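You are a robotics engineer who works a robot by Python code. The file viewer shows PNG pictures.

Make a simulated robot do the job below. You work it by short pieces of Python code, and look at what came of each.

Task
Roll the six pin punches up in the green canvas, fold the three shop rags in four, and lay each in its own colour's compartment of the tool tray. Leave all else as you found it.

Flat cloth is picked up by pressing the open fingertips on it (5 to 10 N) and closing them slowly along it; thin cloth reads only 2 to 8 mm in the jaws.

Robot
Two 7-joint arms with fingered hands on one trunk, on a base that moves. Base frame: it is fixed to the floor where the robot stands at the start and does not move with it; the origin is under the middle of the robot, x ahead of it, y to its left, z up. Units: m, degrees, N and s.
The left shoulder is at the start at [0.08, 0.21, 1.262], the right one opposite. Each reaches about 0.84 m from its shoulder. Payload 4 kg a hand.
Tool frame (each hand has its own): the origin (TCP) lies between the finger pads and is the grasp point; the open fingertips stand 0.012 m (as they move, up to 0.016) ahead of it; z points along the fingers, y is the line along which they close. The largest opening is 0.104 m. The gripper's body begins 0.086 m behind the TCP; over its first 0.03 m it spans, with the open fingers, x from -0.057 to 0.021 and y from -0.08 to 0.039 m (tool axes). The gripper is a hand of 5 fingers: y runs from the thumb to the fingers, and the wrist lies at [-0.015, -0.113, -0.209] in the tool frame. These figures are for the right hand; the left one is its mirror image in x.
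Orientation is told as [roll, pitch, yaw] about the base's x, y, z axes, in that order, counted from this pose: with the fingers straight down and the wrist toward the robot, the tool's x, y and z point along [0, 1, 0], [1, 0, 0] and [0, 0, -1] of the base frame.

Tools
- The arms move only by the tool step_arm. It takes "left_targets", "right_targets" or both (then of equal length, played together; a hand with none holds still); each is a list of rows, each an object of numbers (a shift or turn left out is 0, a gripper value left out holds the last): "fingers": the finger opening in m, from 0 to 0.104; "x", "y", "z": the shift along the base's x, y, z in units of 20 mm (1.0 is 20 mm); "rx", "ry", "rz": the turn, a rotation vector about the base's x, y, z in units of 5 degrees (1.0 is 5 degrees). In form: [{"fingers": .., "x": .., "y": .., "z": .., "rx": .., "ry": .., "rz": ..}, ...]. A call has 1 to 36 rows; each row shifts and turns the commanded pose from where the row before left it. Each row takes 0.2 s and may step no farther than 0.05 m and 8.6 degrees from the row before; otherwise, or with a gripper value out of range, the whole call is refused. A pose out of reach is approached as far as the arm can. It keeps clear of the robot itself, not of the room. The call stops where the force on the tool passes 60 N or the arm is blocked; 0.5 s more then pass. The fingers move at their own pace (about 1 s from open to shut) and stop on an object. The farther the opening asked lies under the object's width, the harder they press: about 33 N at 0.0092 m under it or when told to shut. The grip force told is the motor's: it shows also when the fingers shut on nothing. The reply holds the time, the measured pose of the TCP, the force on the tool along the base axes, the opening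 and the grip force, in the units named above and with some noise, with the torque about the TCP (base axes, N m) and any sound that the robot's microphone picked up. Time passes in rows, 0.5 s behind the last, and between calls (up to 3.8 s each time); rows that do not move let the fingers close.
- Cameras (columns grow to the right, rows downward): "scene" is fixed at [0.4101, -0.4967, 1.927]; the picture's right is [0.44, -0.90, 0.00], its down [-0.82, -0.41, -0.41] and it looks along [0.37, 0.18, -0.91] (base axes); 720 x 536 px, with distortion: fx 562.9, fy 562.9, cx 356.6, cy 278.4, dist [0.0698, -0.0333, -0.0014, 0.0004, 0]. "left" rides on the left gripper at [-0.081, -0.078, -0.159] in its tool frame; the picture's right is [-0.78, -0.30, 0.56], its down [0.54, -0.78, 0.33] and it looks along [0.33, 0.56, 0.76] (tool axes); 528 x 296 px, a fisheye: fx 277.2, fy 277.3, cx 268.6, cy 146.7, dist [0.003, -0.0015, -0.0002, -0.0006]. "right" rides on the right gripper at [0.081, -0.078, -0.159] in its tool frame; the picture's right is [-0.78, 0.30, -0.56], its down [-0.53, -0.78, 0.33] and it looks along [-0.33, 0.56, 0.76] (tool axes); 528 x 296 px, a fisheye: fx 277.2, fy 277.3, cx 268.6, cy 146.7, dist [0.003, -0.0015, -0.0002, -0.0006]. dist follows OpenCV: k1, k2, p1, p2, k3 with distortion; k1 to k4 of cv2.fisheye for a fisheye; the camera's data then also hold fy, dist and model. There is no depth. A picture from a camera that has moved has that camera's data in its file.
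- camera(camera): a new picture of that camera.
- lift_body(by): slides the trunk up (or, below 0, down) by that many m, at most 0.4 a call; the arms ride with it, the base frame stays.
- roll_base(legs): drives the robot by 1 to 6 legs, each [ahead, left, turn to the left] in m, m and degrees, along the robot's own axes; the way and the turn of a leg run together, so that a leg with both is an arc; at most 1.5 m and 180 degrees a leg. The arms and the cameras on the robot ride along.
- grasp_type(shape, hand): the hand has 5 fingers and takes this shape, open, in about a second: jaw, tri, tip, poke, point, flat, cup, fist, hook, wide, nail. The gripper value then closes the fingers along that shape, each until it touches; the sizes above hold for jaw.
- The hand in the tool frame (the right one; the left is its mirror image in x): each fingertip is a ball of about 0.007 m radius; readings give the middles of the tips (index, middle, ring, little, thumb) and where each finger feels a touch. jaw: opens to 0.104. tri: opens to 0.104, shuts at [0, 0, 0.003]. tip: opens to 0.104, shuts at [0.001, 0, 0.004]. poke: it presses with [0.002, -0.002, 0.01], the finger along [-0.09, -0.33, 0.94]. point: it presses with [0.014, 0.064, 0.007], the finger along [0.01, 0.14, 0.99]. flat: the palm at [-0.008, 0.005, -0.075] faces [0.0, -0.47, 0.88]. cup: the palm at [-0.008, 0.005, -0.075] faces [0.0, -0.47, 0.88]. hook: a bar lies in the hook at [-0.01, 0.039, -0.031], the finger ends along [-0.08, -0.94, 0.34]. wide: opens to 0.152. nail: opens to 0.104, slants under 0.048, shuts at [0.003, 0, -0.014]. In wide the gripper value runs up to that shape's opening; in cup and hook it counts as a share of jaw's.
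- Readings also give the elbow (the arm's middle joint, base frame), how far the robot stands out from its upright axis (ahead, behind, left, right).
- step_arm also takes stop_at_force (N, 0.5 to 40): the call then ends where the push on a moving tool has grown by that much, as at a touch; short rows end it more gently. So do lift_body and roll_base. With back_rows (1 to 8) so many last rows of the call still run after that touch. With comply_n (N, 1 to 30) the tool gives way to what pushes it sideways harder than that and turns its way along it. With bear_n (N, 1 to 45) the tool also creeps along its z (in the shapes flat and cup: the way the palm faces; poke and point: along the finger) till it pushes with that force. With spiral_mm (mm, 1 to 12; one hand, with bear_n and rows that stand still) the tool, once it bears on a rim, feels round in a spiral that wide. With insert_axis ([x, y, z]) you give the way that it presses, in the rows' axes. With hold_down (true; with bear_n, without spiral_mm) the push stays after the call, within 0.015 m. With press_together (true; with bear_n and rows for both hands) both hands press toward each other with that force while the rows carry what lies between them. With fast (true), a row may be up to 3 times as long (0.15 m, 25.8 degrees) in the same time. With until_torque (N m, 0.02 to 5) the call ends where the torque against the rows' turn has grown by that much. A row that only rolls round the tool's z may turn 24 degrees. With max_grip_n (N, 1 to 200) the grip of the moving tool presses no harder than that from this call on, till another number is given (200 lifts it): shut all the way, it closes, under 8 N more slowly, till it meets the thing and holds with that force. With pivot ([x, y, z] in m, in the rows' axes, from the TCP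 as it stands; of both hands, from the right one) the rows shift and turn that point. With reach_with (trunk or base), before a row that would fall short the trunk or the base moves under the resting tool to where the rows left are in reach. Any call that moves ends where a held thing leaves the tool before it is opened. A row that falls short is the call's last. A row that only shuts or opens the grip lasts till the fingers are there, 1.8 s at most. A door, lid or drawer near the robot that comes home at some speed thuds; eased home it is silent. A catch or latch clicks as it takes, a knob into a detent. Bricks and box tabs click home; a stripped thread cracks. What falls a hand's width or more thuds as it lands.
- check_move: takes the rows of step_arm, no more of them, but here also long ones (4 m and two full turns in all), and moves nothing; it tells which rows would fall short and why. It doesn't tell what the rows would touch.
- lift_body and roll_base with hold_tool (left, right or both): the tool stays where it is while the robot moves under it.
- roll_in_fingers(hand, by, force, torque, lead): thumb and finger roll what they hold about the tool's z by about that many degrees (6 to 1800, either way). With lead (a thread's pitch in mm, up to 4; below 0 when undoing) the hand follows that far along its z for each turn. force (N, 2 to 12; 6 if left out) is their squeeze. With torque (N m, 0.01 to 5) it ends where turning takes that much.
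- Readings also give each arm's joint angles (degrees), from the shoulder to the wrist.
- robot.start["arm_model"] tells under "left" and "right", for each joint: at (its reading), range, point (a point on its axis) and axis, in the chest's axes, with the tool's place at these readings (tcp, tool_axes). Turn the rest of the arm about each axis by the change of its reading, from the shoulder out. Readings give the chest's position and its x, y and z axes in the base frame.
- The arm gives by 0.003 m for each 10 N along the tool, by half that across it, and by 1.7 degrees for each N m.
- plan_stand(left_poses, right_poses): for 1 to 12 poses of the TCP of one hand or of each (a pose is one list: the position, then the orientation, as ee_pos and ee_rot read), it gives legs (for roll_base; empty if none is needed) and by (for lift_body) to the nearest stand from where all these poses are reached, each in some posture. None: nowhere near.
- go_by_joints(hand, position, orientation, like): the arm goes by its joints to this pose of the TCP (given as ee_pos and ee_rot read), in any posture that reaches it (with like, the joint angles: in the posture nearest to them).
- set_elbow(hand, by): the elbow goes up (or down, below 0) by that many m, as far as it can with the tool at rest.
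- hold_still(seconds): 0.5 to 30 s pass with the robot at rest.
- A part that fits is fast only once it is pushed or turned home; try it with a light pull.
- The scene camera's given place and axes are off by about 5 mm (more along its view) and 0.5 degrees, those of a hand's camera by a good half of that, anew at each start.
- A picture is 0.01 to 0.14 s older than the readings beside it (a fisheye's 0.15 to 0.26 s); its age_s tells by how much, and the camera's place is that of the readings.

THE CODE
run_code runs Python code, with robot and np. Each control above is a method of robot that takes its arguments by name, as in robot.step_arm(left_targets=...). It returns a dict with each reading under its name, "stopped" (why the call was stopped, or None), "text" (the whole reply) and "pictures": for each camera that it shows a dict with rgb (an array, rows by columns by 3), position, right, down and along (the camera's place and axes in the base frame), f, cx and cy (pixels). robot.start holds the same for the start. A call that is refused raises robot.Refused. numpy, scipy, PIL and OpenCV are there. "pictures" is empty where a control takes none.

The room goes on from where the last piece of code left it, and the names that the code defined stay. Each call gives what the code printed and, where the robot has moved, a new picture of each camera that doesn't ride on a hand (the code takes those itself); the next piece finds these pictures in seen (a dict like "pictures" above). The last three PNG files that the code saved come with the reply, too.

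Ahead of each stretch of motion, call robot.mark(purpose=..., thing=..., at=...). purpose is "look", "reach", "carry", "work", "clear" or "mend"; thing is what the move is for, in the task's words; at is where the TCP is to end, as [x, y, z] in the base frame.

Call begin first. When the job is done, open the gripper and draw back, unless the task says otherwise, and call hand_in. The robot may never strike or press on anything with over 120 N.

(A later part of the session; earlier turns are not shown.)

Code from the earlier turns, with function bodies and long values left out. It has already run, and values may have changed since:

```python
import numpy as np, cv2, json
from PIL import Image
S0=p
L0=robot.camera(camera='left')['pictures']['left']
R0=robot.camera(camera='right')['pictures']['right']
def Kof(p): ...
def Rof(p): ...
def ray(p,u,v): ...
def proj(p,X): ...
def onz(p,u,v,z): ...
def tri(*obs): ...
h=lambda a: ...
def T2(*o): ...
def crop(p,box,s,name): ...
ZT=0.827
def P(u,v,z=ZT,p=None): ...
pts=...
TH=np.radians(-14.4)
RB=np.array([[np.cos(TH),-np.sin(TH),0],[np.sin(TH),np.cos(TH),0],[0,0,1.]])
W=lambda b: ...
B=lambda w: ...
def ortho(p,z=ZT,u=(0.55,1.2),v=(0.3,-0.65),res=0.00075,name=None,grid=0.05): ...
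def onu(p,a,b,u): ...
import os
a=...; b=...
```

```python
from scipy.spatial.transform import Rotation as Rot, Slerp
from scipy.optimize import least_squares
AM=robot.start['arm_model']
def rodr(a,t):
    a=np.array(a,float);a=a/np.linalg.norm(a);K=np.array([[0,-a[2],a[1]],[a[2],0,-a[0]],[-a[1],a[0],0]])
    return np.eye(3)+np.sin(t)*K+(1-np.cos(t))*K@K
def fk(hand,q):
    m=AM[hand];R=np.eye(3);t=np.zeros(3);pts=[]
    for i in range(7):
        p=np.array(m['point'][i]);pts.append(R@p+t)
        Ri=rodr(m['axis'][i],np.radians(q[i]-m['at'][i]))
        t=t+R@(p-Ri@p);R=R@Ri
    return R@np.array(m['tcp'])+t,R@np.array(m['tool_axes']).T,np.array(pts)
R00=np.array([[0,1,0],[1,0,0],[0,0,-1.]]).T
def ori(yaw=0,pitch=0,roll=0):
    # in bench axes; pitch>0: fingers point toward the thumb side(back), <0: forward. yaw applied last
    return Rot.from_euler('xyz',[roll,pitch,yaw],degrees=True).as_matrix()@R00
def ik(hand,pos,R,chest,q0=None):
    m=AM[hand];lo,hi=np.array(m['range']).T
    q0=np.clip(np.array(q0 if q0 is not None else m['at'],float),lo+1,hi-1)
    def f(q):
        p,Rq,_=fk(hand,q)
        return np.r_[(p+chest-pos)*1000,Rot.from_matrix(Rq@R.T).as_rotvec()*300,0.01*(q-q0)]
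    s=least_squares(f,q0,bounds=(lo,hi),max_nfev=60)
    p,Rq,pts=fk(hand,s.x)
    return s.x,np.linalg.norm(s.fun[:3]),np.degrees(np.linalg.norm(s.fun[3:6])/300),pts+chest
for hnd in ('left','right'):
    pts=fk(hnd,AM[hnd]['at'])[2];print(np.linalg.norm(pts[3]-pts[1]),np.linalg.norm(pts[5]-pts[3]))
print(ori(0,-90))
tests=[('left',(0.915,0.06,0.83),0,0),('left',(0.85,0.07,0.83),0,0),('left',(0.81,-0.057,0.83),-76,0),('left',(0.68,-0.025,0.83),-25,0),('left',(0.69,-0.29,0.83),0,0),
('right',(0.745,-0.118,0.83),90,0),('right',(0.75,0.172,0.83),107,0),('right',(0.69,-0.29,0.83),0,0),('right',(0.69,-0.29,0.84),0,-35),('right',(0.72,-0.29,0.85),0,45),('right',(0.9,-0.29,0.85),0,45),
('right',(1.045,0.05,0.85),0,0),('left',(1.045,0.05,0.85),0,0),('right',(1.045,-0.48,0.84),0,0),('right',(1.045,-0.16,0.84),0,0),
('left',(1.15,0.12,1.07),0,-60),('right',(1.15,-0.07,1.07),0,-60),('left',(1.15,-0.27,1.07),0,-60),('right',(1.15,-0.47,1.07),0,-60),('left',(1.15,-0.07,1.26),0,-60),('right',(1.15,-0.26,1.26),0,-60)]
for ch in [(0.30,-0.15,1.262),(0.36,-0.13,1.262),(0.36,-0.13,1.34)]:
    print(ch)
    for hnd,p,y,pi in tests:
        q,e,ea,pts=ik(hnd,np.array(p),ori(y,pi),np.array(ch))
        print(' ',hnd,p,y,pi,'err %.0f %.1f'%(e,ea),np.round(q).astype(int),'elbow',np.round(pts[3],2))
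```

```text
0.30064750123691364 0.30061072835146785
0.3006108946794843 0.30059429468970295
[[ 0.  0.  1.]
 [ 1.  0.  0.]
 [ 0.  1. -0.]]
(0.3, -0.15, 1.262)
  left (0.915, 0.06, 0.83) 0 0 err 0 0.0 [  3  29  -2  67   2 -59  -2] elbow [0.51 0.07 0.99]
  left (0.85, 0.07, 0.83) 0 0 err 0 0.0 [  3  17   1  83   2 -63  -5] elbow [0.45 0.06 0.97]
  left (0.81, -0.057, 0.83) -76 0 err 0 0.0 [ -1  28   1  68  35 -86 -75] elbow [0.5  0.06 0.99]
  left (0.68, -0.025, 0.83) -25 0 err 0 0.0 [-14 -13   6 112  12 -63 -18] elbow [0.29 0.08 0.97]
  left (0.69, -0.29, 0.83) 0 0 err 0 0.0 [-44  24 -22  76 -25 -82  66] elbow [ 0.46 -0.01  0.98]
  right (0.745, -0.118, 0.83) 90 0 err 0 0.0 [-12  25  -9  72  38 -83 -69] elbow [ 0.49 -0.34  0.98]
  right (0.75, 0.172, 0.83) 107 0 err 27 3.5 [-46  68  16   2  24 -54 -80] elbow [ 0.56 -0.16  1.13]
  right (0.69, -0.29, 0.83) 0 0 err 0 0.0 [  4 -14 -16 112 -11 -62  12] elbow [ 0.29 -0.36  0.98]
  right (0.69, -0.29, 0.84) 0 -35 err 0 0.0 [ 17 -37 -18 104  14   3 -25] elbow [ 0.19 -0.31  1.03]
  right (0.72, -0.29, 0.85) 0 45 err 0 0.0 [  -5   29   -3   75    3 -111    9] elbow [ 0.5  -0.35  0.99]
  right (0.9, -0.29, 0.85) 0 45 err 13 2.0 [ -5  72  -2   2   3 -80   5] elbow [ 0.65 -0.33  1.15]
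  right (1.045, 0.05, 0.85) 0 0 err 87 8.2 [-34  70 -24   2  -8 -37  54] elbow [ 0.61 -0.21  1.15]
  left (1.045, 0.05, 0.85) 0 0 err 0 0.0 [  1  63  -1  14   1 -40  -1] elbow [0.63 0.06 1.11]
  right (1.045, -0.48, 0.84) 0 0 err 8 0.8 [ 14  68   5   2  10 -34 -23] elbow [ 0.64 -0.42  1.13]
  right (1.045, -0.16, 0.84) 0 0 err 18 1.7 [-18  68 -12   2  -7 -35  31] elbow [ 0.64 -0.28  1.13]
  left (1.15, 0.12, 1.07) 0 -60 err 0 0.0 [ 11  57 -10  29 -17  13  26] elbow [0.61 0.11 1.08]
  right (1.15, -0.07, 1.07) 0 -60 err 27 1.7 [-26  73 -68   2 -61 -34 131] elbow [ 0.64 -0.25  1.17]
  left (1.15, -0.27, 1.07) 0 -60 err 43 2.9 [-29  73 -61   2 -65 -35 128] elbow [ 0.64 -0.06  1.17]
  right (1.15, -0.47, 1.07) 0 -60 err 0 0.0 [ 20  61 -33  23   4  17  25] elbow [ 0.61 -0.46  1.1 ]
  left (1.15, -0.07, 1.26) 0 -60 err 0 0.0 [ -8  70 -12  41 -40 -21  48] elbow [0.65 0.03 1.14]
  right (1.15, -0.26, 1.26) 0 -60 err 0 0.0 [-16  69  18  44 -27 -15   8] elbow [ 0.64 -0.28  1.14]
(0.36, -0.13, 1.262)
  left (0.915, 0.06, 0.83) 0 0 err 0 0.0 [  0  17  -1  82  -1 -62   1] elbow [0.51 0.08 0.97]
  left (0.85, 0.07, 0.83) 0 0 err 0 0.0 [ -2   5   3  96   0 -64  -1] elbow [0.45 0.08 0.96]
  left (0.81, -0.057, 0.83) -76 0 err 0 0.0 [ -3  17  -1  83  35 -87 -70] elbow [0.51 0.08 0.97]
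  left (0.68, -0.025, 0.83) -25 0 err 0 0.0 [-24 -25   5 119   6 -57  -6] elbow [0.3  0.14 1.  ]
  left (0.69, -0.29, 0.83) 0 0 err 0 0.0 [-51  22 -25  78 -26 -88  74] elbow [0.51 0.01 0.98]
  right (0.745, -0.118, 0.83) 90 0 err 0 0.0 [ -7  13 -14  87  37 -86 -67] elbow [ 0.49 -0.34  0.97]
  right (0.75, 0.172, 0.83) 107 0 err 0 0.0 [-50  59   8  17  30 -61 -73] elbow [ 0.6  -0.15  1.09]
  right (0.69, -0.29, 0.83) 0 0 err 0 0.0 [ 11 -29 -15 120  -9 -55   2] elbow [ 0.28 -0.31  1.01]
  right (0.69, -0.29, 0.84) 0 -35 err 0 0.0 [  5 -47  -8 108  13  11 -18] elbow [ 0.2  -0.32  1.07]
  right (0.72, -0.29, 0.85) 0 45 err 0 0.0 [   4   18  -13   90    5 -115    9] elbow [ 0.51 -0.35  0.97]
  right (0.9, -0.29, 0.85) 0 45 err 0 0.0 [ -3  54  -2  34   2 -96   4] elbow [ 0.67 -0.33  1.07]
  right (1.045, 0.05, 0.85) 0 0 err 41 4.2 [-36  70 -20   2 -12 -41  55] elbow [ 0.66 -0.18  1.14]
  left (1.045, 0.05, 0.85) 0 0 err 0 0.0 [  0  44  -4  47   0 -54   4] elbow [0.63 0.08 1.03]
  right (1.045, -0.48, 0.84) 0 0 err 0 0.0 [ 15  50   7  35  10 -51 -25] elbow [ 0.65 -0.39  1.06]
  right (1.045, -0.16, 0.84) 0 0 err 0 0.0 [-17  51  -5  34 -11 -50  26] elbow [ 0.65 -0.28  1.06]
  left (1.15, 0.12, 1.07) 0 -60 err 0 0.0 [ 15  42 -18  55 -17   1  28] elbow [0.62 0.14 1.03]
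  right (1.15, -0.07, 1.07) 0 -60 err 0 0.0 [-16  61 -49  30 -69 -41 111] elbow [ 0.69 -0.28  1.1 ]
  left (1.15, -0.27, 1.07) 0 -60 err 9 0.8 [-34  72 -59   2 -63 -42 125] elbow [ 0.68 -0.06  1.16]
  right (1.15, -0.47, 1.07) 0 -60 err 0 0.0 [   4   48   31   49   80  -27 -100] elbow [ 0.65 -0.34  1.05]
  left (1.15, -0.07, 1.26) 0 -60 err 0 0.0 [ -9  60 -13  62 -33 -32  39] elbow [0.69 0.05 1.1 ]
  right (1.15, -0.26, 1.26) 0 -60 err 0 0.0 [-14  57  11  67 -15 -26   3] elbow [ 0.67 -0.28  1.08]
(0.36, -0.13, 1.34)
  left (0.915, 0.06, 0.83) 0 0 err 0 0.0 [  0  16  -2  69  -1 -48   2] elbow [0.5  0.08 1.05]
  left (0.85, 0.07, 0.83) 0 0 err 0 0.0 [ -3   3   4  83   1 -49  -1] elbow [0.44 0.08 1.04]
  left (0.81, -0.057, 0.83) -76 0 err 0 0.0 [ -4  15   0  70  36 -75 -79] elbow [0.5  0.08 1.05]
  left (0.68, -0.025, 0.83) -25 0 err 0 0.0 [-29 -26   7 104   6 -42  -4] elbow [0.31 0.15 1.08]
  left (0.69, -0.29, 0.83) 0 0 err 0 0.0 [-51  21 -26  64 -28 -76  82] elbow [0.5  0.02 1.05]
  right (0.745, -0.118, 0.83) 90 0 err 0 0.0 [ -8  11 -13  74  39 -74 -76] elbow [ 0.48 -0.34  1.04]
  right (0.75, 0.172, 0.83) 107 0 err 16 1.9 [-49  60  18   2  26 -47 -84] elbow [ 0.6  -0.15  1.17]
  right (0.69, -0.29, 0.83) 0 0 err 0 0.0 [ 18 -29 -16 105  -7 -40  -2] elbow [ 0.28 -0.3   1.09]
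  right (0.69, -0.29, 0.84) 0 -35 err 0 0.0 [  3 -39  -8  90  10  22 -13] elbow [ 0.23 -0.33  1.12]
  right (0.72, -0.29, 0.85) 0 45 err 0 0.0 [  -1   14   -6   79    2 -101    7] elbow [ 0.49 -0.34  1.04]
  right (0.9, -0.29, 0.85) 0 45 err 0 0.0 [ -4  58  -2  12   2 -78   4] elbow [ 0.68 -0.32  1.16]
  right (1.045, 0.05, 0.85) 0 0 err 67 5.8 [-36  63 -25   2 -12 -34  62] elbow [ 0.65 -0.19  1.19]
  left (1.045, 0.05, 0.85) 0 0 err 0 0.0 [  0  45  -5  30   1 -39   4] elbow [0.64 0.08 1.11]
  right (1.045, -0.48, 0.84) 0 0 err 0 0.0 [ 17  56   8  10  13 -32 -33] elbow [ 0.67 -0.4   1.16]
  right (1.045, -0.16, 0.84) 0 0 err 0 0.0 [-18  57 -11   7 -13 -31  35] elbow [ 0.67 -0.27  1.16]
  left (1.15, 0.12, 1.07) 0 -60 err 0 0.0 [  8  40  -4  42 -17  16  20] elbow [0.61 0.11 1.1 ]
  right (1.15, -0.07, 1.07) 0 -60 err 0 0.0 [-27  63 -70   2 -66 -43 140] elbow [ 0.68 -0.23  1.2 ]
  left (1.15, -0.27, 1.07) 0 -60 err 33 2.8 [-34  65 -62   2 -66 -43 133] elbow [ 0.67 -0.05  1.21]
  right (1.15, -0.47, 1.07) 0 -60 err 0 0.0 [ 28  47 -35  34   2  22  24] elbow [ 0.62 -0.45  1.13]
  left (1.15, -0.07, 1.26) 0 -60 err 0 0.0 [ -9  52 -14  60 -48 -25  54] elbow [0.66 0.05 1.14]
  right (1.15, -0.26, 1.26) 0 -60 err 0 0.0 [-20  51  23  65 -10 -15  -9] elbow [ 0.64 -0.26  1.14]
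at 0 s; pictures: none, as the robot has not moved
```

```python
ST=dict(robot.start); LOG=[]
def upd(r):
    for k,v in r.items():
        if k not in ('pictures',): ST[k]=v
    return r
def pose(hand):
    p=B(ST[hand+'_ee_pos']); R=RB.T@Rot.from_euler('xyz',ST[hand+'_ee_rot'],degrees=True).as_matrix()@R00
    return p,R
def ypr(R):
    e=Rot.from_matrix(R@R00.T).as_euler('xyz',degrees=True); return e[::-1]
def show(hands=('left','right')):
    for hd in hands:
        p,R=pose(hd)
        print(hd,'p',p,'ypr',np.round(ypr(R),1),'F',np.round(B(ST[hd+'_wrist_force']),1),'M',np.round(B(ST[hd+'_moment']),2),'w',ST[hd+'_gripper_width'],'g',ST[hd+'_grasp_force'],'q',np.round(ST[hd+'_joint angles']).astype(int),'elb',np.round(B(ST[hd+'_elbow']),2))
    print('t',ST['clock'],'stopped',ST['stopped'],'chest',B(ST['chest position']))
def mark(purpose,thing,at): robot.mark(purpose=purpose,thing=thing,at=[float(round(x,3)) for x in W(at)])
def drive(u,v,hd=-14.4,**kw):
    x,y,t=ST['robot x, y, heading']; d=(W([u,v,0])-[x,y,0])[:2]; dt=hd-t
    a=np.radians(t+dt/2); s=np.sinc(np.radians(dt/2)/np.pi)
    leg=[float((d[0]*np.cos(a)+d[1]*np.sin(a))/s),float((-d[0]*np.sin(a)+d[1]*np.cos(a))/s),float(dt)]
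    print('leg',leg); return upd(robot.roll_base(legs=[leg],**kw))
PICS=[]
def cam(c,name=None,s=2):
    r=robot.camera(camera=c); q=r['pictures'][c]; q=dict(q); q['cam']=c; q['t']=ST['clock']; PICS.append(q)
    if name:
        im=Image.fromarray(q['rgb']); im.resize((im.width*s,im.height*s),Image.BICUBIC).save(name)
    return q
mark('reach','pin punches',[0.785,-0.09,0.988])
r=drive(0.36,-0.135)
print(r['text'])
show()
L1=cam('left','l.png');R1=cam('right','r.png')
```

```text
leg [0.3363972435725753, -0.18008428077184974, -14.6]
clock: 3.0
left_ee_pos: [0.7458, -0.291, 0.9873]
left_ee_rot: [0.1, 0.2, -14.7]
left_wrist_force: [0.5, -0.1, -0.6]
left_moment: [0.01, -0.01, 0.0]
left_gripper_width: 0.1037
left_grasp_force: 0.1
left_shape: jaw
left_fingertips: [[-0.0066, 0.0582, 0.0028], [0.0112, 0.0584, 0.0038], [0.0285, 0.06, 0.0004], [0.043, 0.0564, -0.0192], [0.0001, -0.0592, 0.002]]
left_joint angles: [-22.2, 19.4, -12.9, 116.1, -16.8, -103.4, 27.1]
left_elbow: [0.5219, -0.0848, 0.9713]
right_ee_pos: [0.6535, -0.6638, 1.0464]
right_ee_rot: [0.2, 0.3, -14.6]
right_wrist_force: [0.4, 0.2, 0.6]
right_moment: [-0.03, 0.02, 0.0]
right_gripper_width: 0.1035
right_grasp_force: 0.1
right_shape: jaw
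right_fingertips: [[0.0058, 0.058, 0.0036], [-0.0112, 0.0595, 0.0043], [-0.0278, 0.0599, -0.0006], [-0.0433, 0.0558, -0.0186], [-0.0003, -0.0594, 0.0018]]
right_joint angles: [22.6, 30.7, 10.8, 117.6, 15.5, -115.3, -22.7]
right_elbow: [0.4587, -0.5276, 0.9961]
trunk travel left (down, up): [-0.637, 0.203]
robot x, y, heading: [0.3228, -0.221, -14.9]
stands out: [0.507, 0.27, 0.293, 0.404]
chest position: [0.3247, -0.2263, 1.2614]
chest axes: [[0.9673, -0.2535, -0.0026], [0.2535, 0.9673, 0.0011], [0.0023, -0.0018, 1.0]]
left p [ 0.7947 -0.0964  0.9873] ypr [-0.3  0.2  0.1] F [ 0.5  0.  -0.6] M [ 0.01 -0.01  0.  ] w 0.1037 g 0.1 q [ -22   19  -13  116  -17 -103   27] elb [0.53 0.05 0.97]
right p [ 0.798  -0.4804  1.0464] ypr [-0.2  0.3  0.2] F [0.3 0.3 0.6] M [-0.03  0.01  0.  ] w 0.1035 g 0.1 q [  23   31   11  118   16 -115  -23] elb [ 0.58 -0.4   1.  ]
t 3.0 stopped None chest [ 0.3708 -0.1384  1.2614]
at 3 s; pictures: scene, l.png, r.png
```

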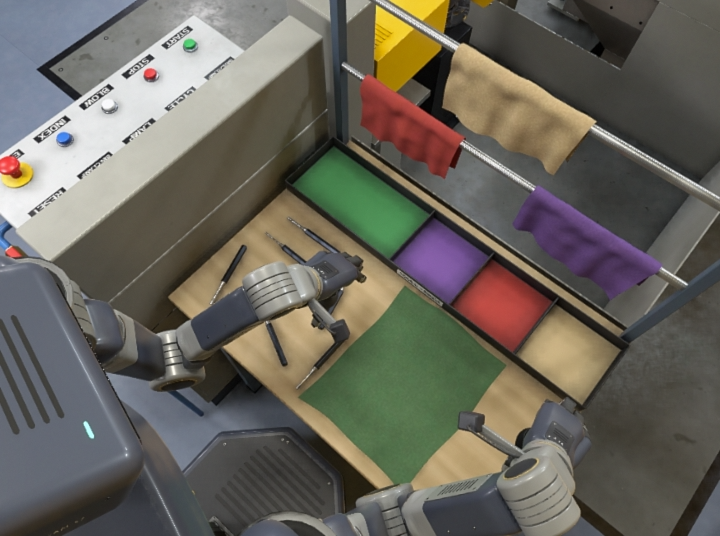

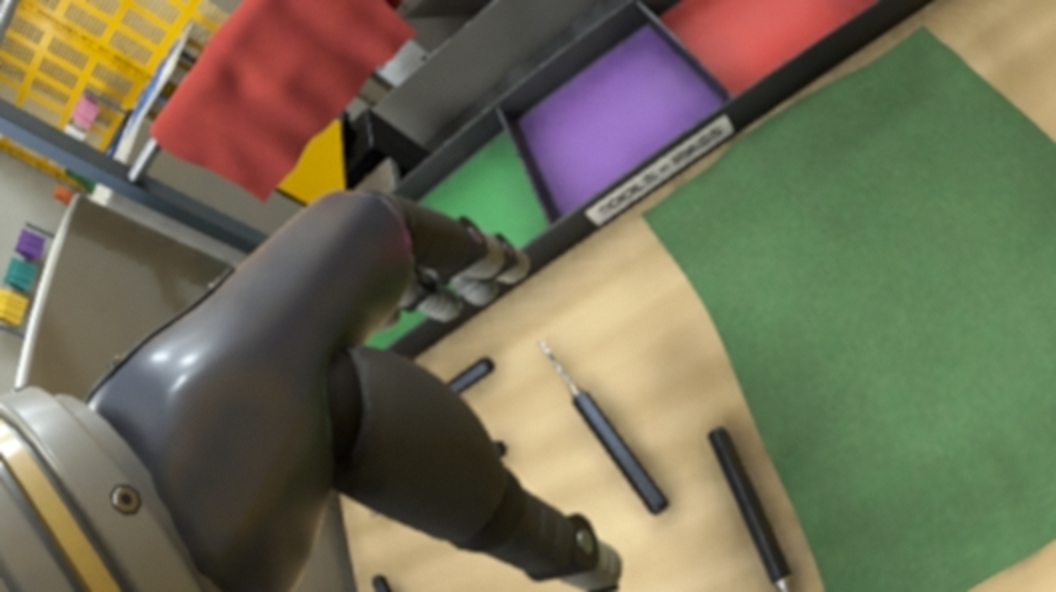

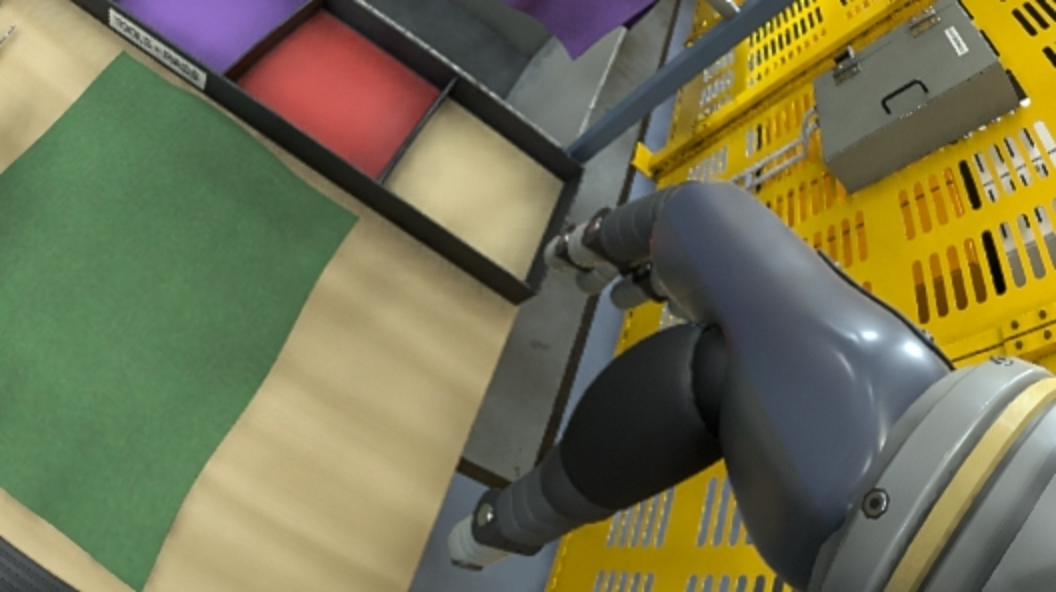

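```python
S1=dict(seen['scene']);S1['cam']='scene'
S0=dict(S0);S0['cam']='scene';L0=dict(L0);L0['cam']='left';R0=dict(R0);R0['cam']='right'
CAL={c:np.zeros(6) for c in ('scene','left','right')}
def fix(p,cal=None):
    c=(cal or CAL)[p['cam']]; R=Rof(p); 
    U,_,Vt=np.linalg.svd(R);R=U@Vt
    q=dict(p); q['position']=np.array(p['position'])+R.T@c[:3]
    R2=Rot.from_rotvec(c[3:]).as_matrix()@R; q['right'],q['down'],q['along']=R2; return q
FE={ # name:(height above table or None, [(pic,u,v)...]) 2x pixel coords
'cNL':(0.001,[(S0,597,795),(R0,380,237)]),
'cFL':(0.001,[(S0,809,572),(R0,567,95),(L1,644,213),(R1,123,51)]),
'cFR':(0.001,[(S0,1012,733),(L1,922,27),(R1,358,217)]),
'p4t':(0.005,[(S0,594,777),(R0,377,217),(L0,924,9)]),
'p4e':(0.006,[(S0,693,667),(R0,481,135),(L1,716,432)]),
'p5e':(0.006,[(S0,570,729),(R0,352,161),(L0,859,13)]),
'p5t':(0.005,[(S0,519,602),(R0,309,31),(L0,683,31)]),
'p6t':(0.005,[(S0,422,608),(R0,208,12),(L0,626,122)]),
'p6e':(0.006,[(S0,488,492),(L0,560,40),(L1,380,578)]),
'p3t':(0.005,[(S0,704,540),(R0,486,38),(L1,541,341),(R1,14,26)]),
'p3e':(0.006,[(S0,641,656),(R0,428,111),(L1,660,508)]),
'p1e':(0.006,[(S0,679,508),(L1,490,363),(R0,463,8)]),
'tNL':(0.0,[(S0,336,595),(L0,549,210)]),
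'd1f':(None,[(S0,867,423),(L1,500,107),(R0,603,15)]),
'd1n':(None,[(S0,783,519),(L1,553,224)]),
'd2n':(None,[(S0,899,609),(L1,730,99),(R1,222,75)]),
'd3n':(None,[(S0,1029,706),(R1,378,182)]),
'd3f':(None,[(S0,1116,596),(R1,455,79)]),
'trFR':(None,[(S0,1258,687),(R1,584,168)]),
'trNR':(None,[(S0,1168,815),(R1,533,291)]),
'redBL':(None,[(S0,722,250),(L1,264,200)]),
'redBR':(None,[(S0,890,357),(L1,415,36)]),
'purBR':(None,[(S0,1222,598),(R0,826,186),(R1,574,59)]),
'cab':(None,[(S0,101,524),(L0,147,130)]),
}
def bundle(FE,zprior=None):
    names=list(FE);X0=[tri(*[(p,h(u),h(v)) for p,u,v in FE[n][1]])[0] for n in names]
    def unpack(x): return dict(scene=x[0:6],left=x[6:12],right=x[12:18]),x[18],x[19:].reshape(-1,3)
    def f(x,vb=False):
        cal,zt,X=unpack(x);res=[];cache={}
        for n,Xi in zip(names,X):
            for p,u,v in FE[n][1]:
                if id(p) not in cache: cache[id(p)]=fix(p,cal)
                e=(proj(cache[id(p)],Xi)[0]-[h(u),h(v)]);res+=list(e/0.6)
                if vb and np.abs(e).max()>0.9: print('  res',n,p['cam'],e)
            if FE[n][0] is not None: res.append((Xi[2]-zt-FE[n][0])/0.001)
        res+=list(cal['scene']/[.004,.004,.007,.007,.007,.007])
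        for c in('left','right'): res+=list(cal[c]/[.0025,.0025,.003,.004,.004,.004])
        if zprior: res.append((zt-zprior)/0.0005)
        return np.array(res)
    s=least_squares(f,np.r_[np.zeros(18),ZT,np.ravel(X0)],loss='soft_l1',x_scale=0.003)
    f(s.x,True); cal,zt,X=unpack(s.x)
    C=np.linalg.inv(s.jac.T@s.jac); print('sd z',np.sqrt(C[18,18]),'sd X0',np.sqrt(np.diag(C)[19:25]))
    return cal,zt,{n:B(x) for n,x in zip(names,X)}
CAL,zt,XX=bundle(FE)
print(CAL,zt)
for k,v in XX.items(): print(k,v)
```

```text
res cFR scene [-0.119  -0.9214]
  res d1f scene [0.9473 0.2741]
sd z 0.003479210645149079 sd X0 [0.0032 0.0024 0.0036 0.0036 0.0026 0.0036]
{'scene': array([-0.0025, -0.0033,  0.0037, -0.005 , -0.0018,  0.0007]), 'left': array([ 0.0008, -0.0021,  0.0043,  0.0005,  0.0023,  0.0073]), 'right': array([ 0.001 ,  0.0017, -0.003 ,  0.0004,  0.0034,  0.001 ])} 0.8209146681328455
cNL [ 0.6385 -0.1257  0.822 ]
cFL [ 0.9609 -0.1353  0.822 ]
cFR [ 0.9572 -0.3964  0.8217]
p4t [ 0.6483 -0.112   0.8257]
p4e [ 0.797  -0.1121  0.8273]
p5e [ 0.6673 -0.0619  0.8271]
p5t [0.7322 0.0743 0.8259]
p6t [0.6613 0.1461 0.8258]
p6e [0.8025 0.1899 0.8273]
p3t [ 0.9157 -0.0257  0.8259]
p3e [ 0.7709 -0.0621  0.8267]
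p1e [0.9244 0.0213 0.8268]
tNL [0.6135 0.2281 0.8209]
d1f [ 1.1349 -0.0764  0.8469]
d1n [ 0.9799 -0.0784  0.8488]
d2n [ 0.9804 -0.2345  0.8465]
d3n [ 0.9801 -0.3941  0.8456]
d3f [ 1.1394 -0.3949  0.8405]
trFR [ 1.1405 -0.5523  0.8493]
trNR [ 0.976  -0.5514  0.8471]
redBL [1.1469 0.1495 0.9476]
redBR [ 1.1528 -0.0716  0.9511]
purBR [ 1.1441 -0.4677  0.9411]
cab [0.5107 0.2504 1.1159]
at 3 s; pictures: none, as the robot has not moved
```

```python
from scipy.interpolate import PchipInterpolator, CubicHermiteSpline
ZT=0.821
def state(hand):
    p,R=pose(hand); return np.r_[p,ypr(R)]
def segrows(a,b,v,w):
    ang=np.degrees(Rot.from_matrix(ori(*b[3:6])@ori(*a[3:6]).T).magnitude())
    ang=max(ang,abs(b[3]-a[3]))
    return max(2,int(np.ceil(max(np.linalg.norm(b[:3]-a[:3])/v,ang/w))))
def traj(hand,wps,ns,start=None):
    s=state(hand) if start is None else np.array(start,float)
    Y=np.array([s]+[np.array(w[:6],float) for w in wps]); t=np.r_[0,np.cumsum(ns)]
    d=PchipInterpolator(t,Y).derivative()(t) if len(t)>2 else np.zeros_like(Y)
    d[0]=0;d[-1]=0
    Z=CubicHermiteSpline(t,Y,d)(np.arange(t[-1]+1))
    rows=[]
    for i in range(1,len(Z)):
        dp=W(Z[i,:3]-Z[i-1,:3])/0.02
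        rv=np.degrees(W(Rot.from_matrix(ori(*Z[i,3:])@ori(*Z[i-1,3:]).T).as_rotvec()))/5
        rows.append(dict(x=float(dp[0]),y=float(dp[1]),z=float(dp[2]),rx=float(rv[0]),ry=float(rv[1]),rz=float(rv[2])))
    for k,w in enumerate(wps):
        if len(w)>6 and w[6] is not None: rows[t[k]]['fingers']=float(w[6])
    return rows,Z
def plan(left=None,right=None,v=0.03,w=5.2,ns=None):
    hs={k:x for k,x in (('left',left),('right',right)) if x is not None}
    N={}
    for k,wps in hs.items():
        Y=[state(k)]+[np.array(x[:6],float) for x in wps]
        N[k]=list(ns) if ns is not None else [segrows(Y[i],Y[i+1],v,w) for i in range(len(wps))]
    if len(hs)==2 and len(left)==len(right):
        m=[max(a,b) for a,b in zip(N['left'],N['right'])];N={'left':m,'right':m}
    out={k+'_targets':traj(k,hs[k],N[k])[0] for k in hs}
    n=max(len(x) for x in out.values())
    for k in out: out[k]+= [dict(x=0.0) for _ in range(n-len(out[k]))]
    return out
def chk(**a):
    n=len(next(iter(a.values())))
    r=robot.check_move(**{k:x[:36] for k,x in a.items()}); print(n,'rows:',r['text'][:700]); return r
def run(a,**kw):
    n=len(next(iter(a.values())))
    for i in range(0,n,36):
        r=upd(robot.step_arm(**{k:x[i:i+36] for k,x in a.items()},**kw)); LOG.append(r['text'])
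        if r['stopped']: print('STOPPED:',r['stopped']); break
        extra=[l for l in r['text'].split('\n') if not l.startswith(('clock','left_ee','right_ee','left_wrist','right_wrist','left_moment','right_moment','left_gr','right_gr','left_shape','right_shape','left_fingertips','right_fingertips','left_joint','right_joint','left_elbow','right_elbow','trunk','robot x','stands','chest'))]
        if extra: print('  |',' | '.join(extra))
    return r
def go(left=None,right=None,v=0.03,w=5.2,ns=None,**kw): return run(plan(left,right,v,w,ns),**kw)
CH=lambda: B(ST['chest position'])
for hnd,p,y in [('left',(0.753,0.175,0.815),107),('left',(0.745,-0.112,0.815),90),('left',(0.72,-0.285,0.82),0),('right',(0.70,-0.54,0.93),30),('right',(0.70,-0.54,0.93),0)]:
    q,e,ea,pts=ik(hnd,np.array(p),ori(y),CH(),ST[hnd+'_joint angles']);print(hnd,p,y,round(e),np.round(q),pts[3],pts[5])
a=plan(left=[(0.820,-0.0497,0.87,-76,0,0,0.024)],right=[(0.70,-0.54,0.93,25,0,0,0.05)])
chk(**a)
```

```text
left (0.753, 0.175, 0.815) 107 0 [  -7.    9.    6.   89.  -38. -107.  100.] [0.4777 0.0668 0.9624] [0.7718 0.0621 1.0242]
left (0.745, -0.112, 0.815) 90 0 [ -64.   27.   27.   68.  -43. -115.  121.] [ 0.4949 -0.0418  0.9873] [ 0.73   -0.2254  1.0242]
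left (0.72, -0.285, 0.82) 0 0 [-47.  21. -25.  77. -26. -84.  71.] [0.5161 0.0115 0.975 ] [ 0.6065 -0.27    1.0292]
right (0.7, -0.54, 0.93) 30 0 [  50.   16.   10.  106.   38. -115.  -71.] [ 0.4917 -0.3926  0.9678] [ 0.6093 -0.6097  1.1393]
right (0.7, -0.54, 0.93) 0 0 [  35.    5.   23.  117.   29. -100.  -47.] [ 0.4616 -0.3473  0.9615] [ 0.5866 -0.5549  1.1393]
15 rows: every row is in reach
left fingertips at the last pose, as now bent (base frame): [[0.774, -0.309, 0.869], [0.791, -0.31, 0.867], [0.808, -0.311, 0.871], [0.823, -0.308, 0.89], [0.78, -0.192, 0.869]]
right fingertips at the last pose, as now bent (base frame): [[0.597, -0.679, 0.928], [0.602, -0.695, 0.927], [0.605, -0.712, 0.931], [0.605, -0.727, 0.95], [0.484, -0.706, 0.929]]
at 3 s; pictures: scene
```

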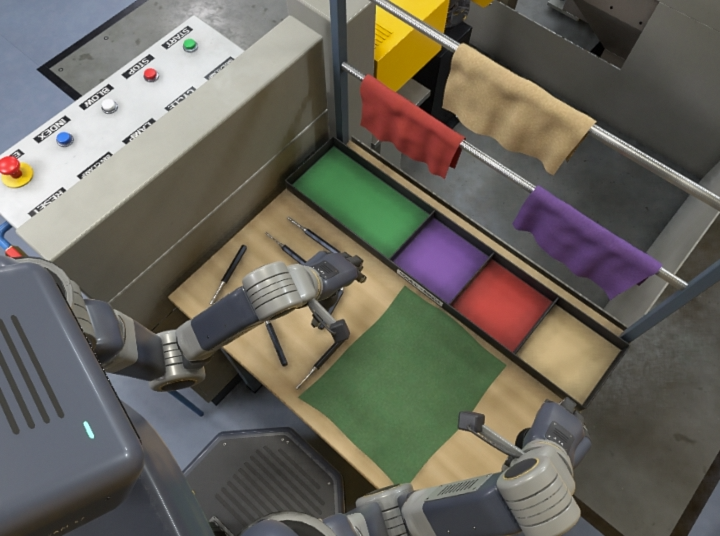

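```python
mark('reach','pin punch',[0.820,-0.0497,0.86])
upd(robot.grasp_type(shape='nail',hand='left'))
print(ST['left_fingertips'],ST['left_gripper_width'])
go(left=[(0.820,-0.0497,0.86,-76,0,0,0.024)],right=[(0.69,-0.54,0.92,15,0,0,0.04)])
show();print(ST['left_fingertips'],ST['right_fingertips'])
L2=cam('left','l.png');R2=cam('right','r.png')
```

```text
[[0.0002, 0.056, 0.0032], [0.0083, -0.0033, -0.0434], [0.0243, -0.0082, -0.0499], [0.035, -0.0092, -0.0553], [0.0001, -0.0592, 0.002]] 0.1018
  | left joints allow a turn about the tool's z of: [140.0, -250.0] | right joints allow a turn about the tool's z of: [120.0, -10.0]
left p [ 0.8199 -0.0502  0.8593] ypr [-75.8   0.2  -0.3] F [-0.6 -0.1  0.1] M [-0.02 -0.01  0.  ] w 0.0241 g 0.0 q [  2  18  -4  88  36 -93 -67] elb [0.52 0.08 0.97]
right p [ 0.6873 -0.5394  0.9216] ypr [14.5 -0.2  0.1] F [ 1.3 -0.2 -0.4] M [0.01 0.   0.01] w 0.0401 g 0.1 q [  39    8   23  113   35 -108  -63] elb [ 0.47 -0.36  0.96]
t 8.0 stopped None chest [ 0.3697 -0.1363  1.262 ]
[[-0.0019, 0.0189, -0.014], [0.0088, -0.005, -0.0473], [0.0243, -0.0068, -0.0547], [0.0355, -0.0082, -0.062], [-0.0025, -0.0202, -0.0155]] [[0.0057, 0.0275, 0.0041], [-0.011, 0.0267, 0.003], [-0.027, 0.0276, 0.0001], [-0.0426, 0.0293, -0.0123], [0.0003, -0.0266, 0.0031]]
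at 8 s; pictures: scene, l.png, r.png
```

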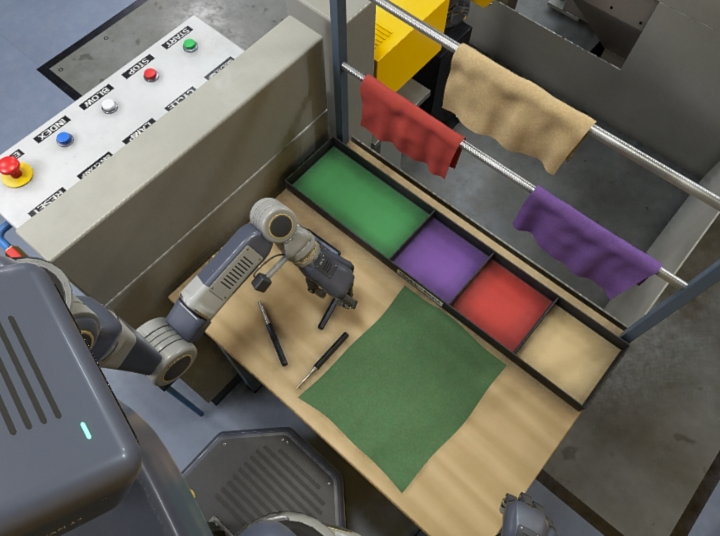

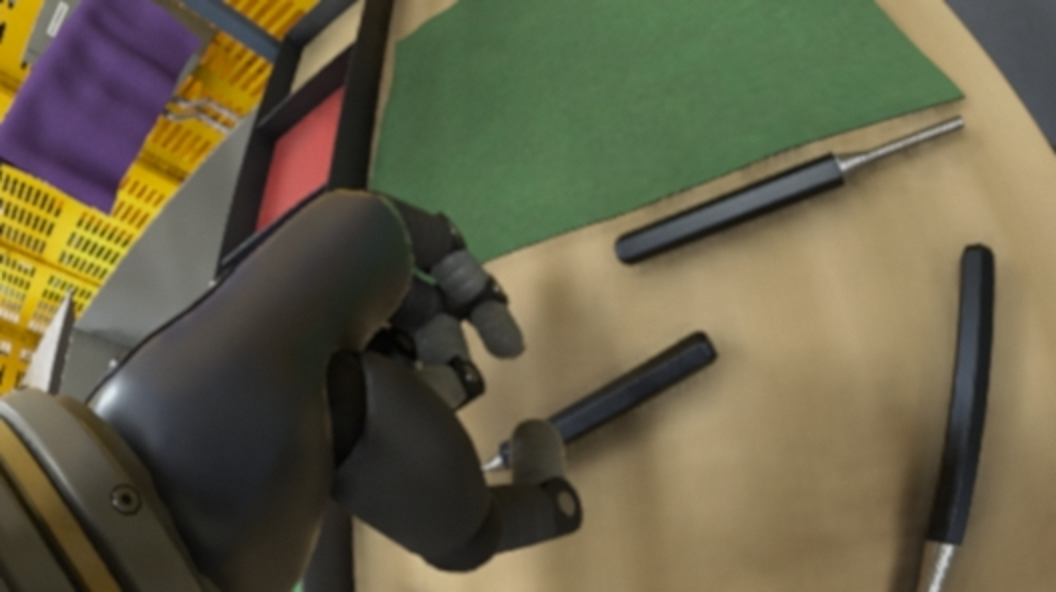

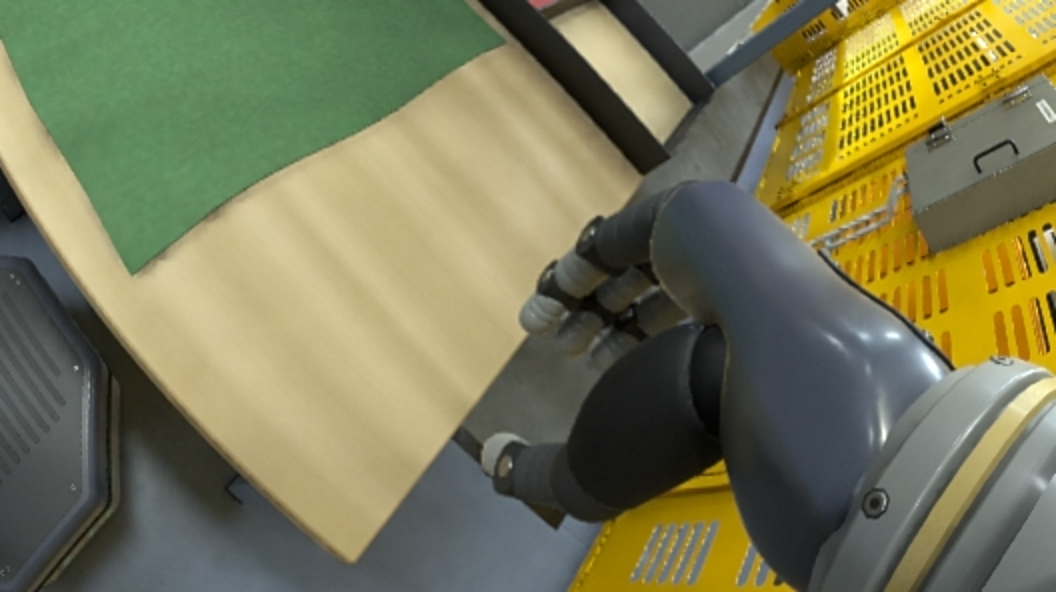

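```python
def tipw(hand,i):
    p,R=pose(hand); return W(p+R@np.array(ST[hand+'_fingertips'][i]))
for hd,pic in (('left',L2),('right',R2)):
    for i in (0,4): print(hd,i,proj(fix(pic),tipw(hd,i))*2+0.5,proj(pic,tipw(hd,i))*2+0.5)
FE['cNL'][1].append((L2,964,96));FE['cFR'][1].extend([(L2,397,42),(R2,505,43)])
FE['p4t'][1].append((L2,962,121));FE['p4e'][1].append((L2,622,251));FE['p3e'][1].append((L2,708,344));FE['p5e'][1].append((L2,977,249))
FE['cNR']=(0.001,[(S0,805,986),(R2,133,276)]);FE['trNR'][1].append((R2,669,157));FE['trFR'][1].append((R2,715,90))
FE['p3s']=(0.006,[(S0,683,579),(L1,578,394),(L2,505,455)])
FE['p4s']=(0.006,[(S0,631,735),(L2,840,169),(L1,782,582)])
CAL,zt,XX=bundle(FE)
print(CAL,zt)
for k,v in XX.items(): print(k,v)
for hd,pic in (('left',L2),('right',R2)):
    for i in (0,4): print(hd,i,proj(fix(pic),tipw(hd,i))*2+0.5)
ortho(fix(L2),z=zt+0.006,u=(0.62,0.92),v=(0.1,-0.2),res=0.0003,name='o.png',grid=0.02);
```

```text
left 0 [[510.055  341.8047]] [[511.9755 335.2081]]
left 4 [[542.8629 445.388 ]] [[545.0943 435.4917]]
right 0 [[532.5487 323.2358]] [[533.274 328.309]]
right 4 [[497.8904 458.036 ]] [[498.6507 465.58  ]]
  res cFR scene [-0.0044 -1.3304]
  res p6e scene [0.9535 0.6625]
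  res d2n scene [ 0.2223 -1.1045]
  res trNR right [-1.0701 -0.3977]
sd z 0.0027299512742353315 sd X0 [0.0008 0.0007 0.0028 0.0012 0.0008 0.0029]
{'scene': array([-0.0059, -0.0035,  0.0033, -0.0034, -0.0025,  0.0005]), 'left': array([ 0.0001, -0.    ,  0.0032,  0.0005,  0.0005,  0.0085]), 'right': array([ 0.0005,  0.0022, -0.0056,  0.0009,  0.0035,  0.0024])} 0.8227972009413502
cNL [ 0.635  -0.125   0.8239]
cFL [ 0.9576 -0.1349  0.8238]
cFR [ 0.9542 -0.3952  0.8237]
p4t [ 0.6444 -0.1115  0.8283]
p4e [ 0.7944 -0.1117  0.8291]
p5e [ 0.664  -0.0617  0.8291]
p5t [0.7288 0.0743 0.8276]
p6t [0.6581 0.1458 0.8276]
p6e [0.7995 0.1892 0.8287]
p3t [ 0.9123 -0.0257  0.8277]
p3e [ 0.7682 -0.0619  0.8284]
p1e [0.9209 0.0211 0.8287]
tNL [0.6102 0.2275 0.8226]
d1f [ 1.1306 -0.0761  0.8486]
d1n [ 0.9758 -0.0784  0.8512]
d2n [ 0.9775 -0.2337  0.8479]
d3n [ 0.9747 -0.3932  0.8511]
d3f [ 1.1341 -0.3939  0.8442]
trFR [ 1.1349 -0.5503  0.8541]
trNR [ 0.9704 -0.5498  0.8538]
redBL [1.1436 0.1497 0.9477]
redBR [ 1.149 -0.071  0.952]
purBR [ 1.1397 -0.4664  0.9435]
cab [0.5083 0.2511 1.116 ]
cNR [ 0.6314 -0.3872  0.8239]
p3s [ 0.8609 -0.0391  0.8291]
p4s [ 0.6994 -0.1111  0.8285]
left 0 [[511.2144 335.5527]]
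left 4 [[544.0013 438.0792]]
right 0 [[534.0012 321.3097]]
right 4 [[499.7754 454.1311]]
at 8 s; pictures: o.png
```

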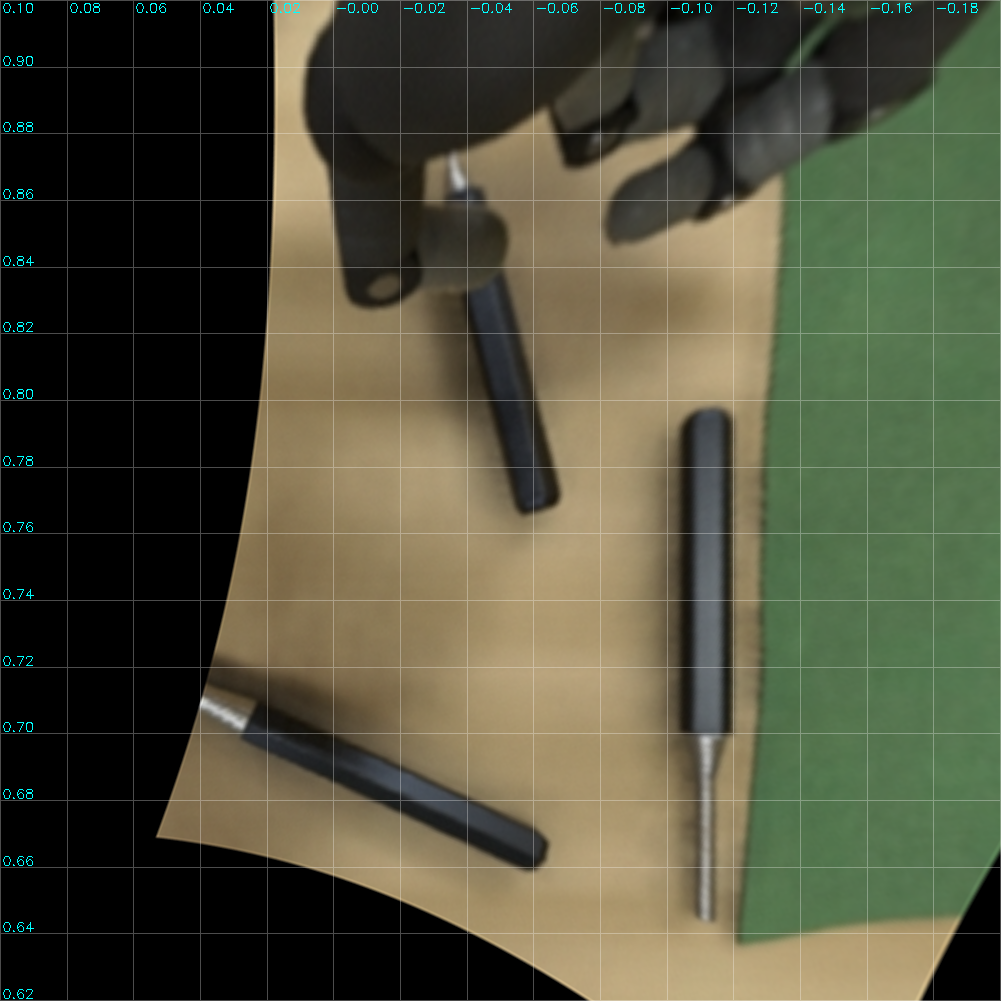

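```python
ZT=0.823
go(left=[(0.8193,-0.0499,0.822,-76.2,0,0)],v=0.012)
show(['left'])
r=run(dict(left_targets=[dict(x=0.0)]*4),bear_n=3); show(['left'])
r=run(dict(left_targets=[dict(fingers=0.0)]+[dict(x=0.0)]*2),bear_n=3,max_grip_n=8); show(['left']);print(r['text'])
```

```text
| left joints allow a turn about the tool's z of: [140.0, -250.0]
left p [ 0.8198 -0.0502  0.823 ] ypr [-76.3   0.    0.1] F [-0.7 -0.1 -0.2] M [-0.04  0.01  0.01] w 0.0241 g 0.0 q [  2  16  -4  83  36 -87 -72] elb [0.51 0.07 0.97]
t 9.2 stopped None chest [ 0.3698 -0.1364  1.262 ]
  | left_mean force: [0.12, 0.21, 0.21] | right_mean force: [0.06, 0.01, -0.24] | left joints allow a turn about the tool's z of: [140.0, -250.0]
left p [ 0.82   -0.05    0.8192] ypr [-76.3   0.    0.1] F [ 0.6  0.1 -1. ] M [0.02 0.   0.01] w 0.0241 g 0.1 q [  2  16  -4  82  36 -87 -73] elb [0.51 0.08 0.97]
t 10.3 stopped None chest [ 0.3698 -0.1363  1.262 ]
  | left_mean force: [0.16, 0.74, 3.84] | left_touch: [[0.001, 0.0057, -0.0083], -, -, -, [0.0011, -0.0075, -0.0081]] | right_mean force: [-0.04, 0.18, -0.06] | left joints allow a turn about the tool's z of: [140.0, -240.0]
left p [ 0.8205 -0.0499  0.8188] ypr [-76.1  -0.1   0.2] F [-0.   1.3  2.5] M [-0.    0.02  0.03] w 0.0096 g 8.0 q [  2  16  -4  82  36 -86 -73] elb [0.51 0.08 0.97]
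t 12.4 stopped None chest [ 0.3707 -0.1356  1.2617]
clock: 12.4
left_ee_pos: [0.7823, -0.2524, 0.8188]
left_ee_rot: [0.2, -0.1, -90.5]
left_wrist_force: [0.3, 1.3, 2.5]
left_mean force: [0.16, 0.74, 3.84]
left_moment: [0.0, 0.02, 0.03]
left_gripper_width: 0.0096
left_grasp_force: 8.0
left_shape: nail
left_fingertips: [[-0.0029, 0.0114, -0.013], [0.0092, -0.0027, -0.0568], [0.0254, -0.0057, -0.0648], [0.0362, -0.0053, -0.0692], [-0.0034, -0.0143, -0.0149]]
left_touch: [[0.001, 0.0057, -0.0083], -, -, -, [0.0011, -0.0075, -0.0081]]
left_joint angles: [2.0, 15.7, -4.0, 82.1, 36.5, -86.5, -72.7]
left_elbow: [0.5126, -0.053, 0.9703]
right_ee_pos: [0.532, -0.693, 0.9221]
right_ee_rot: [0.0, 0.0, 0.6]
right_wrist_force: [0.9, 0.0, -0.4]
right_mean force: [-0.04, 0.18, -0.06]
right_moment: [-0.01, -0.02, -0.01]
right_gripper_width: 0.0401
right_grasp_force: 0.1
right_shape: jaw
right_fingertips: [[0.0057, 0.0275, 0.0041], [-0.011, 0.0267, 0.003], [-0.027, 0.0276, 0.0001], [-0.0426, 0.0293, -0.0123], [0.0003, -0.0266, 0.0031]]
right_joint angles: [39.4, 8.8, 22.8, 112.4, 34.7, -107.9, -62.9]
right_elbow: [0.3707, -0.4653, 0.9626]
left joints allow a turn about the tool's z of: [140.0, -240.0]
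trunk travel left (down, up): [-0.637, 0.203]
robot x, y, heading: [0.3229, -0.221, -14.9]
stands out: [0.517, 0.27, 0.276, 0.5]
chest position: [0.3253, -0.2235, 1.2617]
chest axes: [[0.9673, -0.2534, -0.0014], [0.2534, 0.9674, 0.0004], [0.0013, -0.0008, 1.0]]
at 12 s; pictures: scene
```

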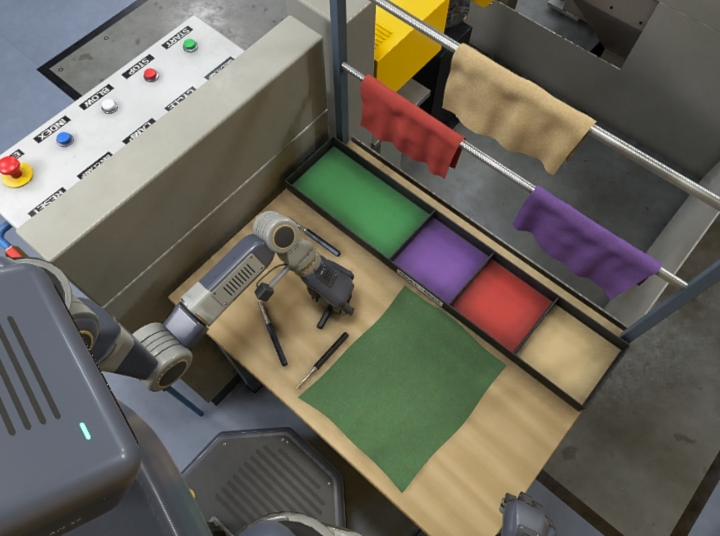

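```python
mark('carry','pin punch',[0.753,-0.281,0.822])
s=state('left')
go(left=[(s[0],s[1],0.842,-76.1,0,0),(0.79,-0.16,0.875,-40,0,0),(0.753,-0.281,0.842,0,0,0)],ns=[3,6,8])
show(['left']);print(ST['left_fingertips'],ST.get('left_touch'))
L3=cam('left','l.png');R3=cam('right','r.png')
```

```text
| left_touch: [[0.0003, 0.0055, -0.0069], -, -, -, [0.0011, -0.0083, -0.0076]] | left joints allow a turn about the tool's z of: [180.0, -100.0]
left p [ 0.7518 -0.2812  0.8394] ypr [-0.3  0.1  0.2] F [-0.4  0.8 -1.1] M [ 0.   -0.04 -0.02] w 0.0089 g 7.1 q [-44  24 -23  78 -25 -84  66] elb [0.53 0.01 0.98]
t 16.2 stopped None chest [ 0.3705 -0.1375  1.2625]
[[-0.0027, 0.0105, -0.0126], [0.009, -0.0021, -0.0577], [0.0247, -0.0048, -0.0662], [0.0377, -0.0054, -0.07], [-0.0034, -0.0143, -0.0149]] [[0.0003, 0.0055, -0.0069], None, None, None, [0.0011, -0.0083, -0.0076]]
at 16 s; pictures: scene, l.png, r.png
```

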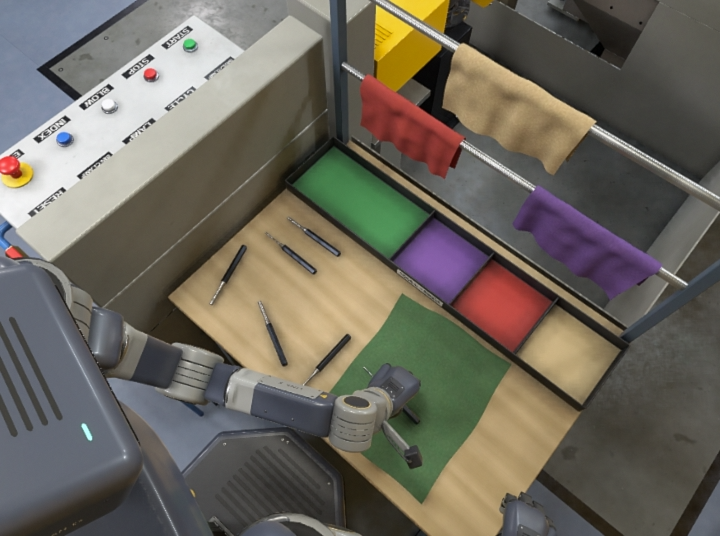

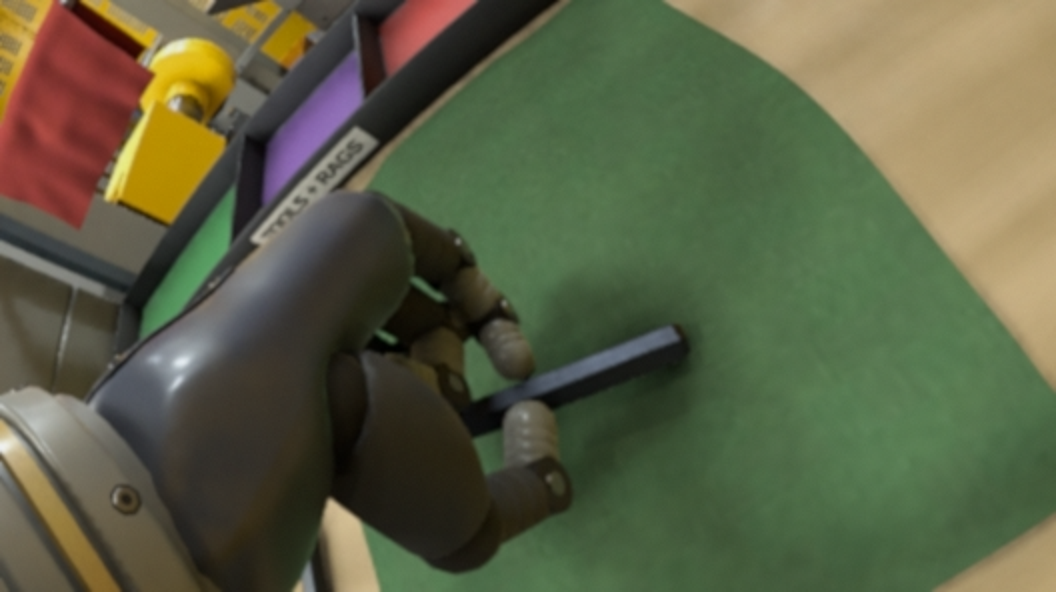

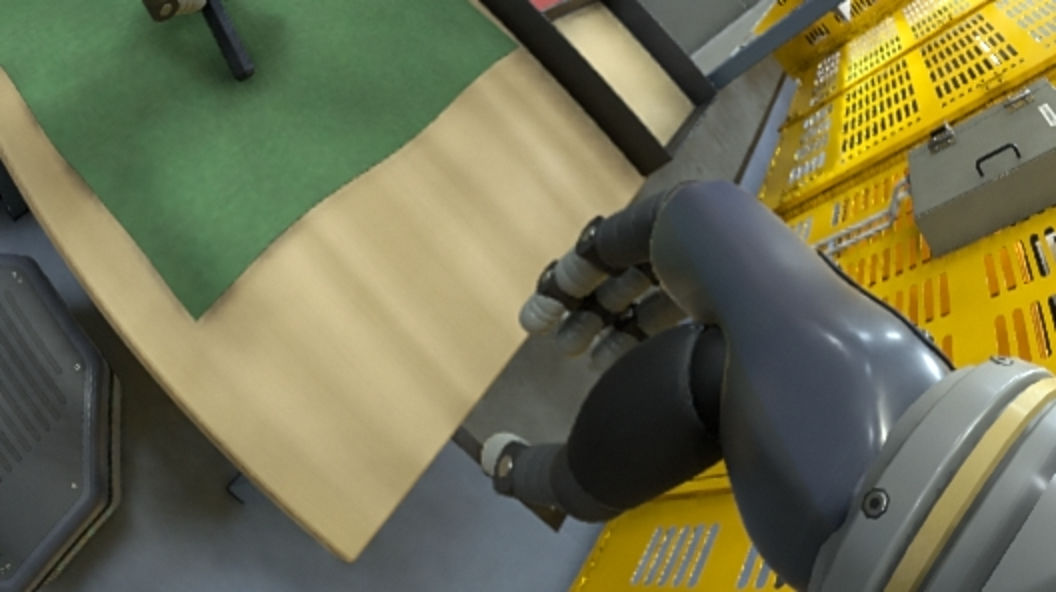

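```python
def sc():
    q=dict(seen['scene']);q['cam']='scene';return q
S3=sc()
def TT(*o):
    X,e=tri(*[(fix(p),h(u),h(v)) for p,u,v in o]); return B(X),e
print(TT((L3,680,342),(R3,245,72),(S3,834,842)))
crop(S3,(280,270,530,520),5,'c.png')
ortho(fix(S3),z=ZT+0.002,u=(0.58,1.0),v=(0.25,-0.58),res=0.0007,name='o.png');
```

```text
(array([ 0.7469, -0.3298,  0.834 ]), [0.0023, 0.0015, 0.0019])
at 16 s; pictures: c.png, o.png
```

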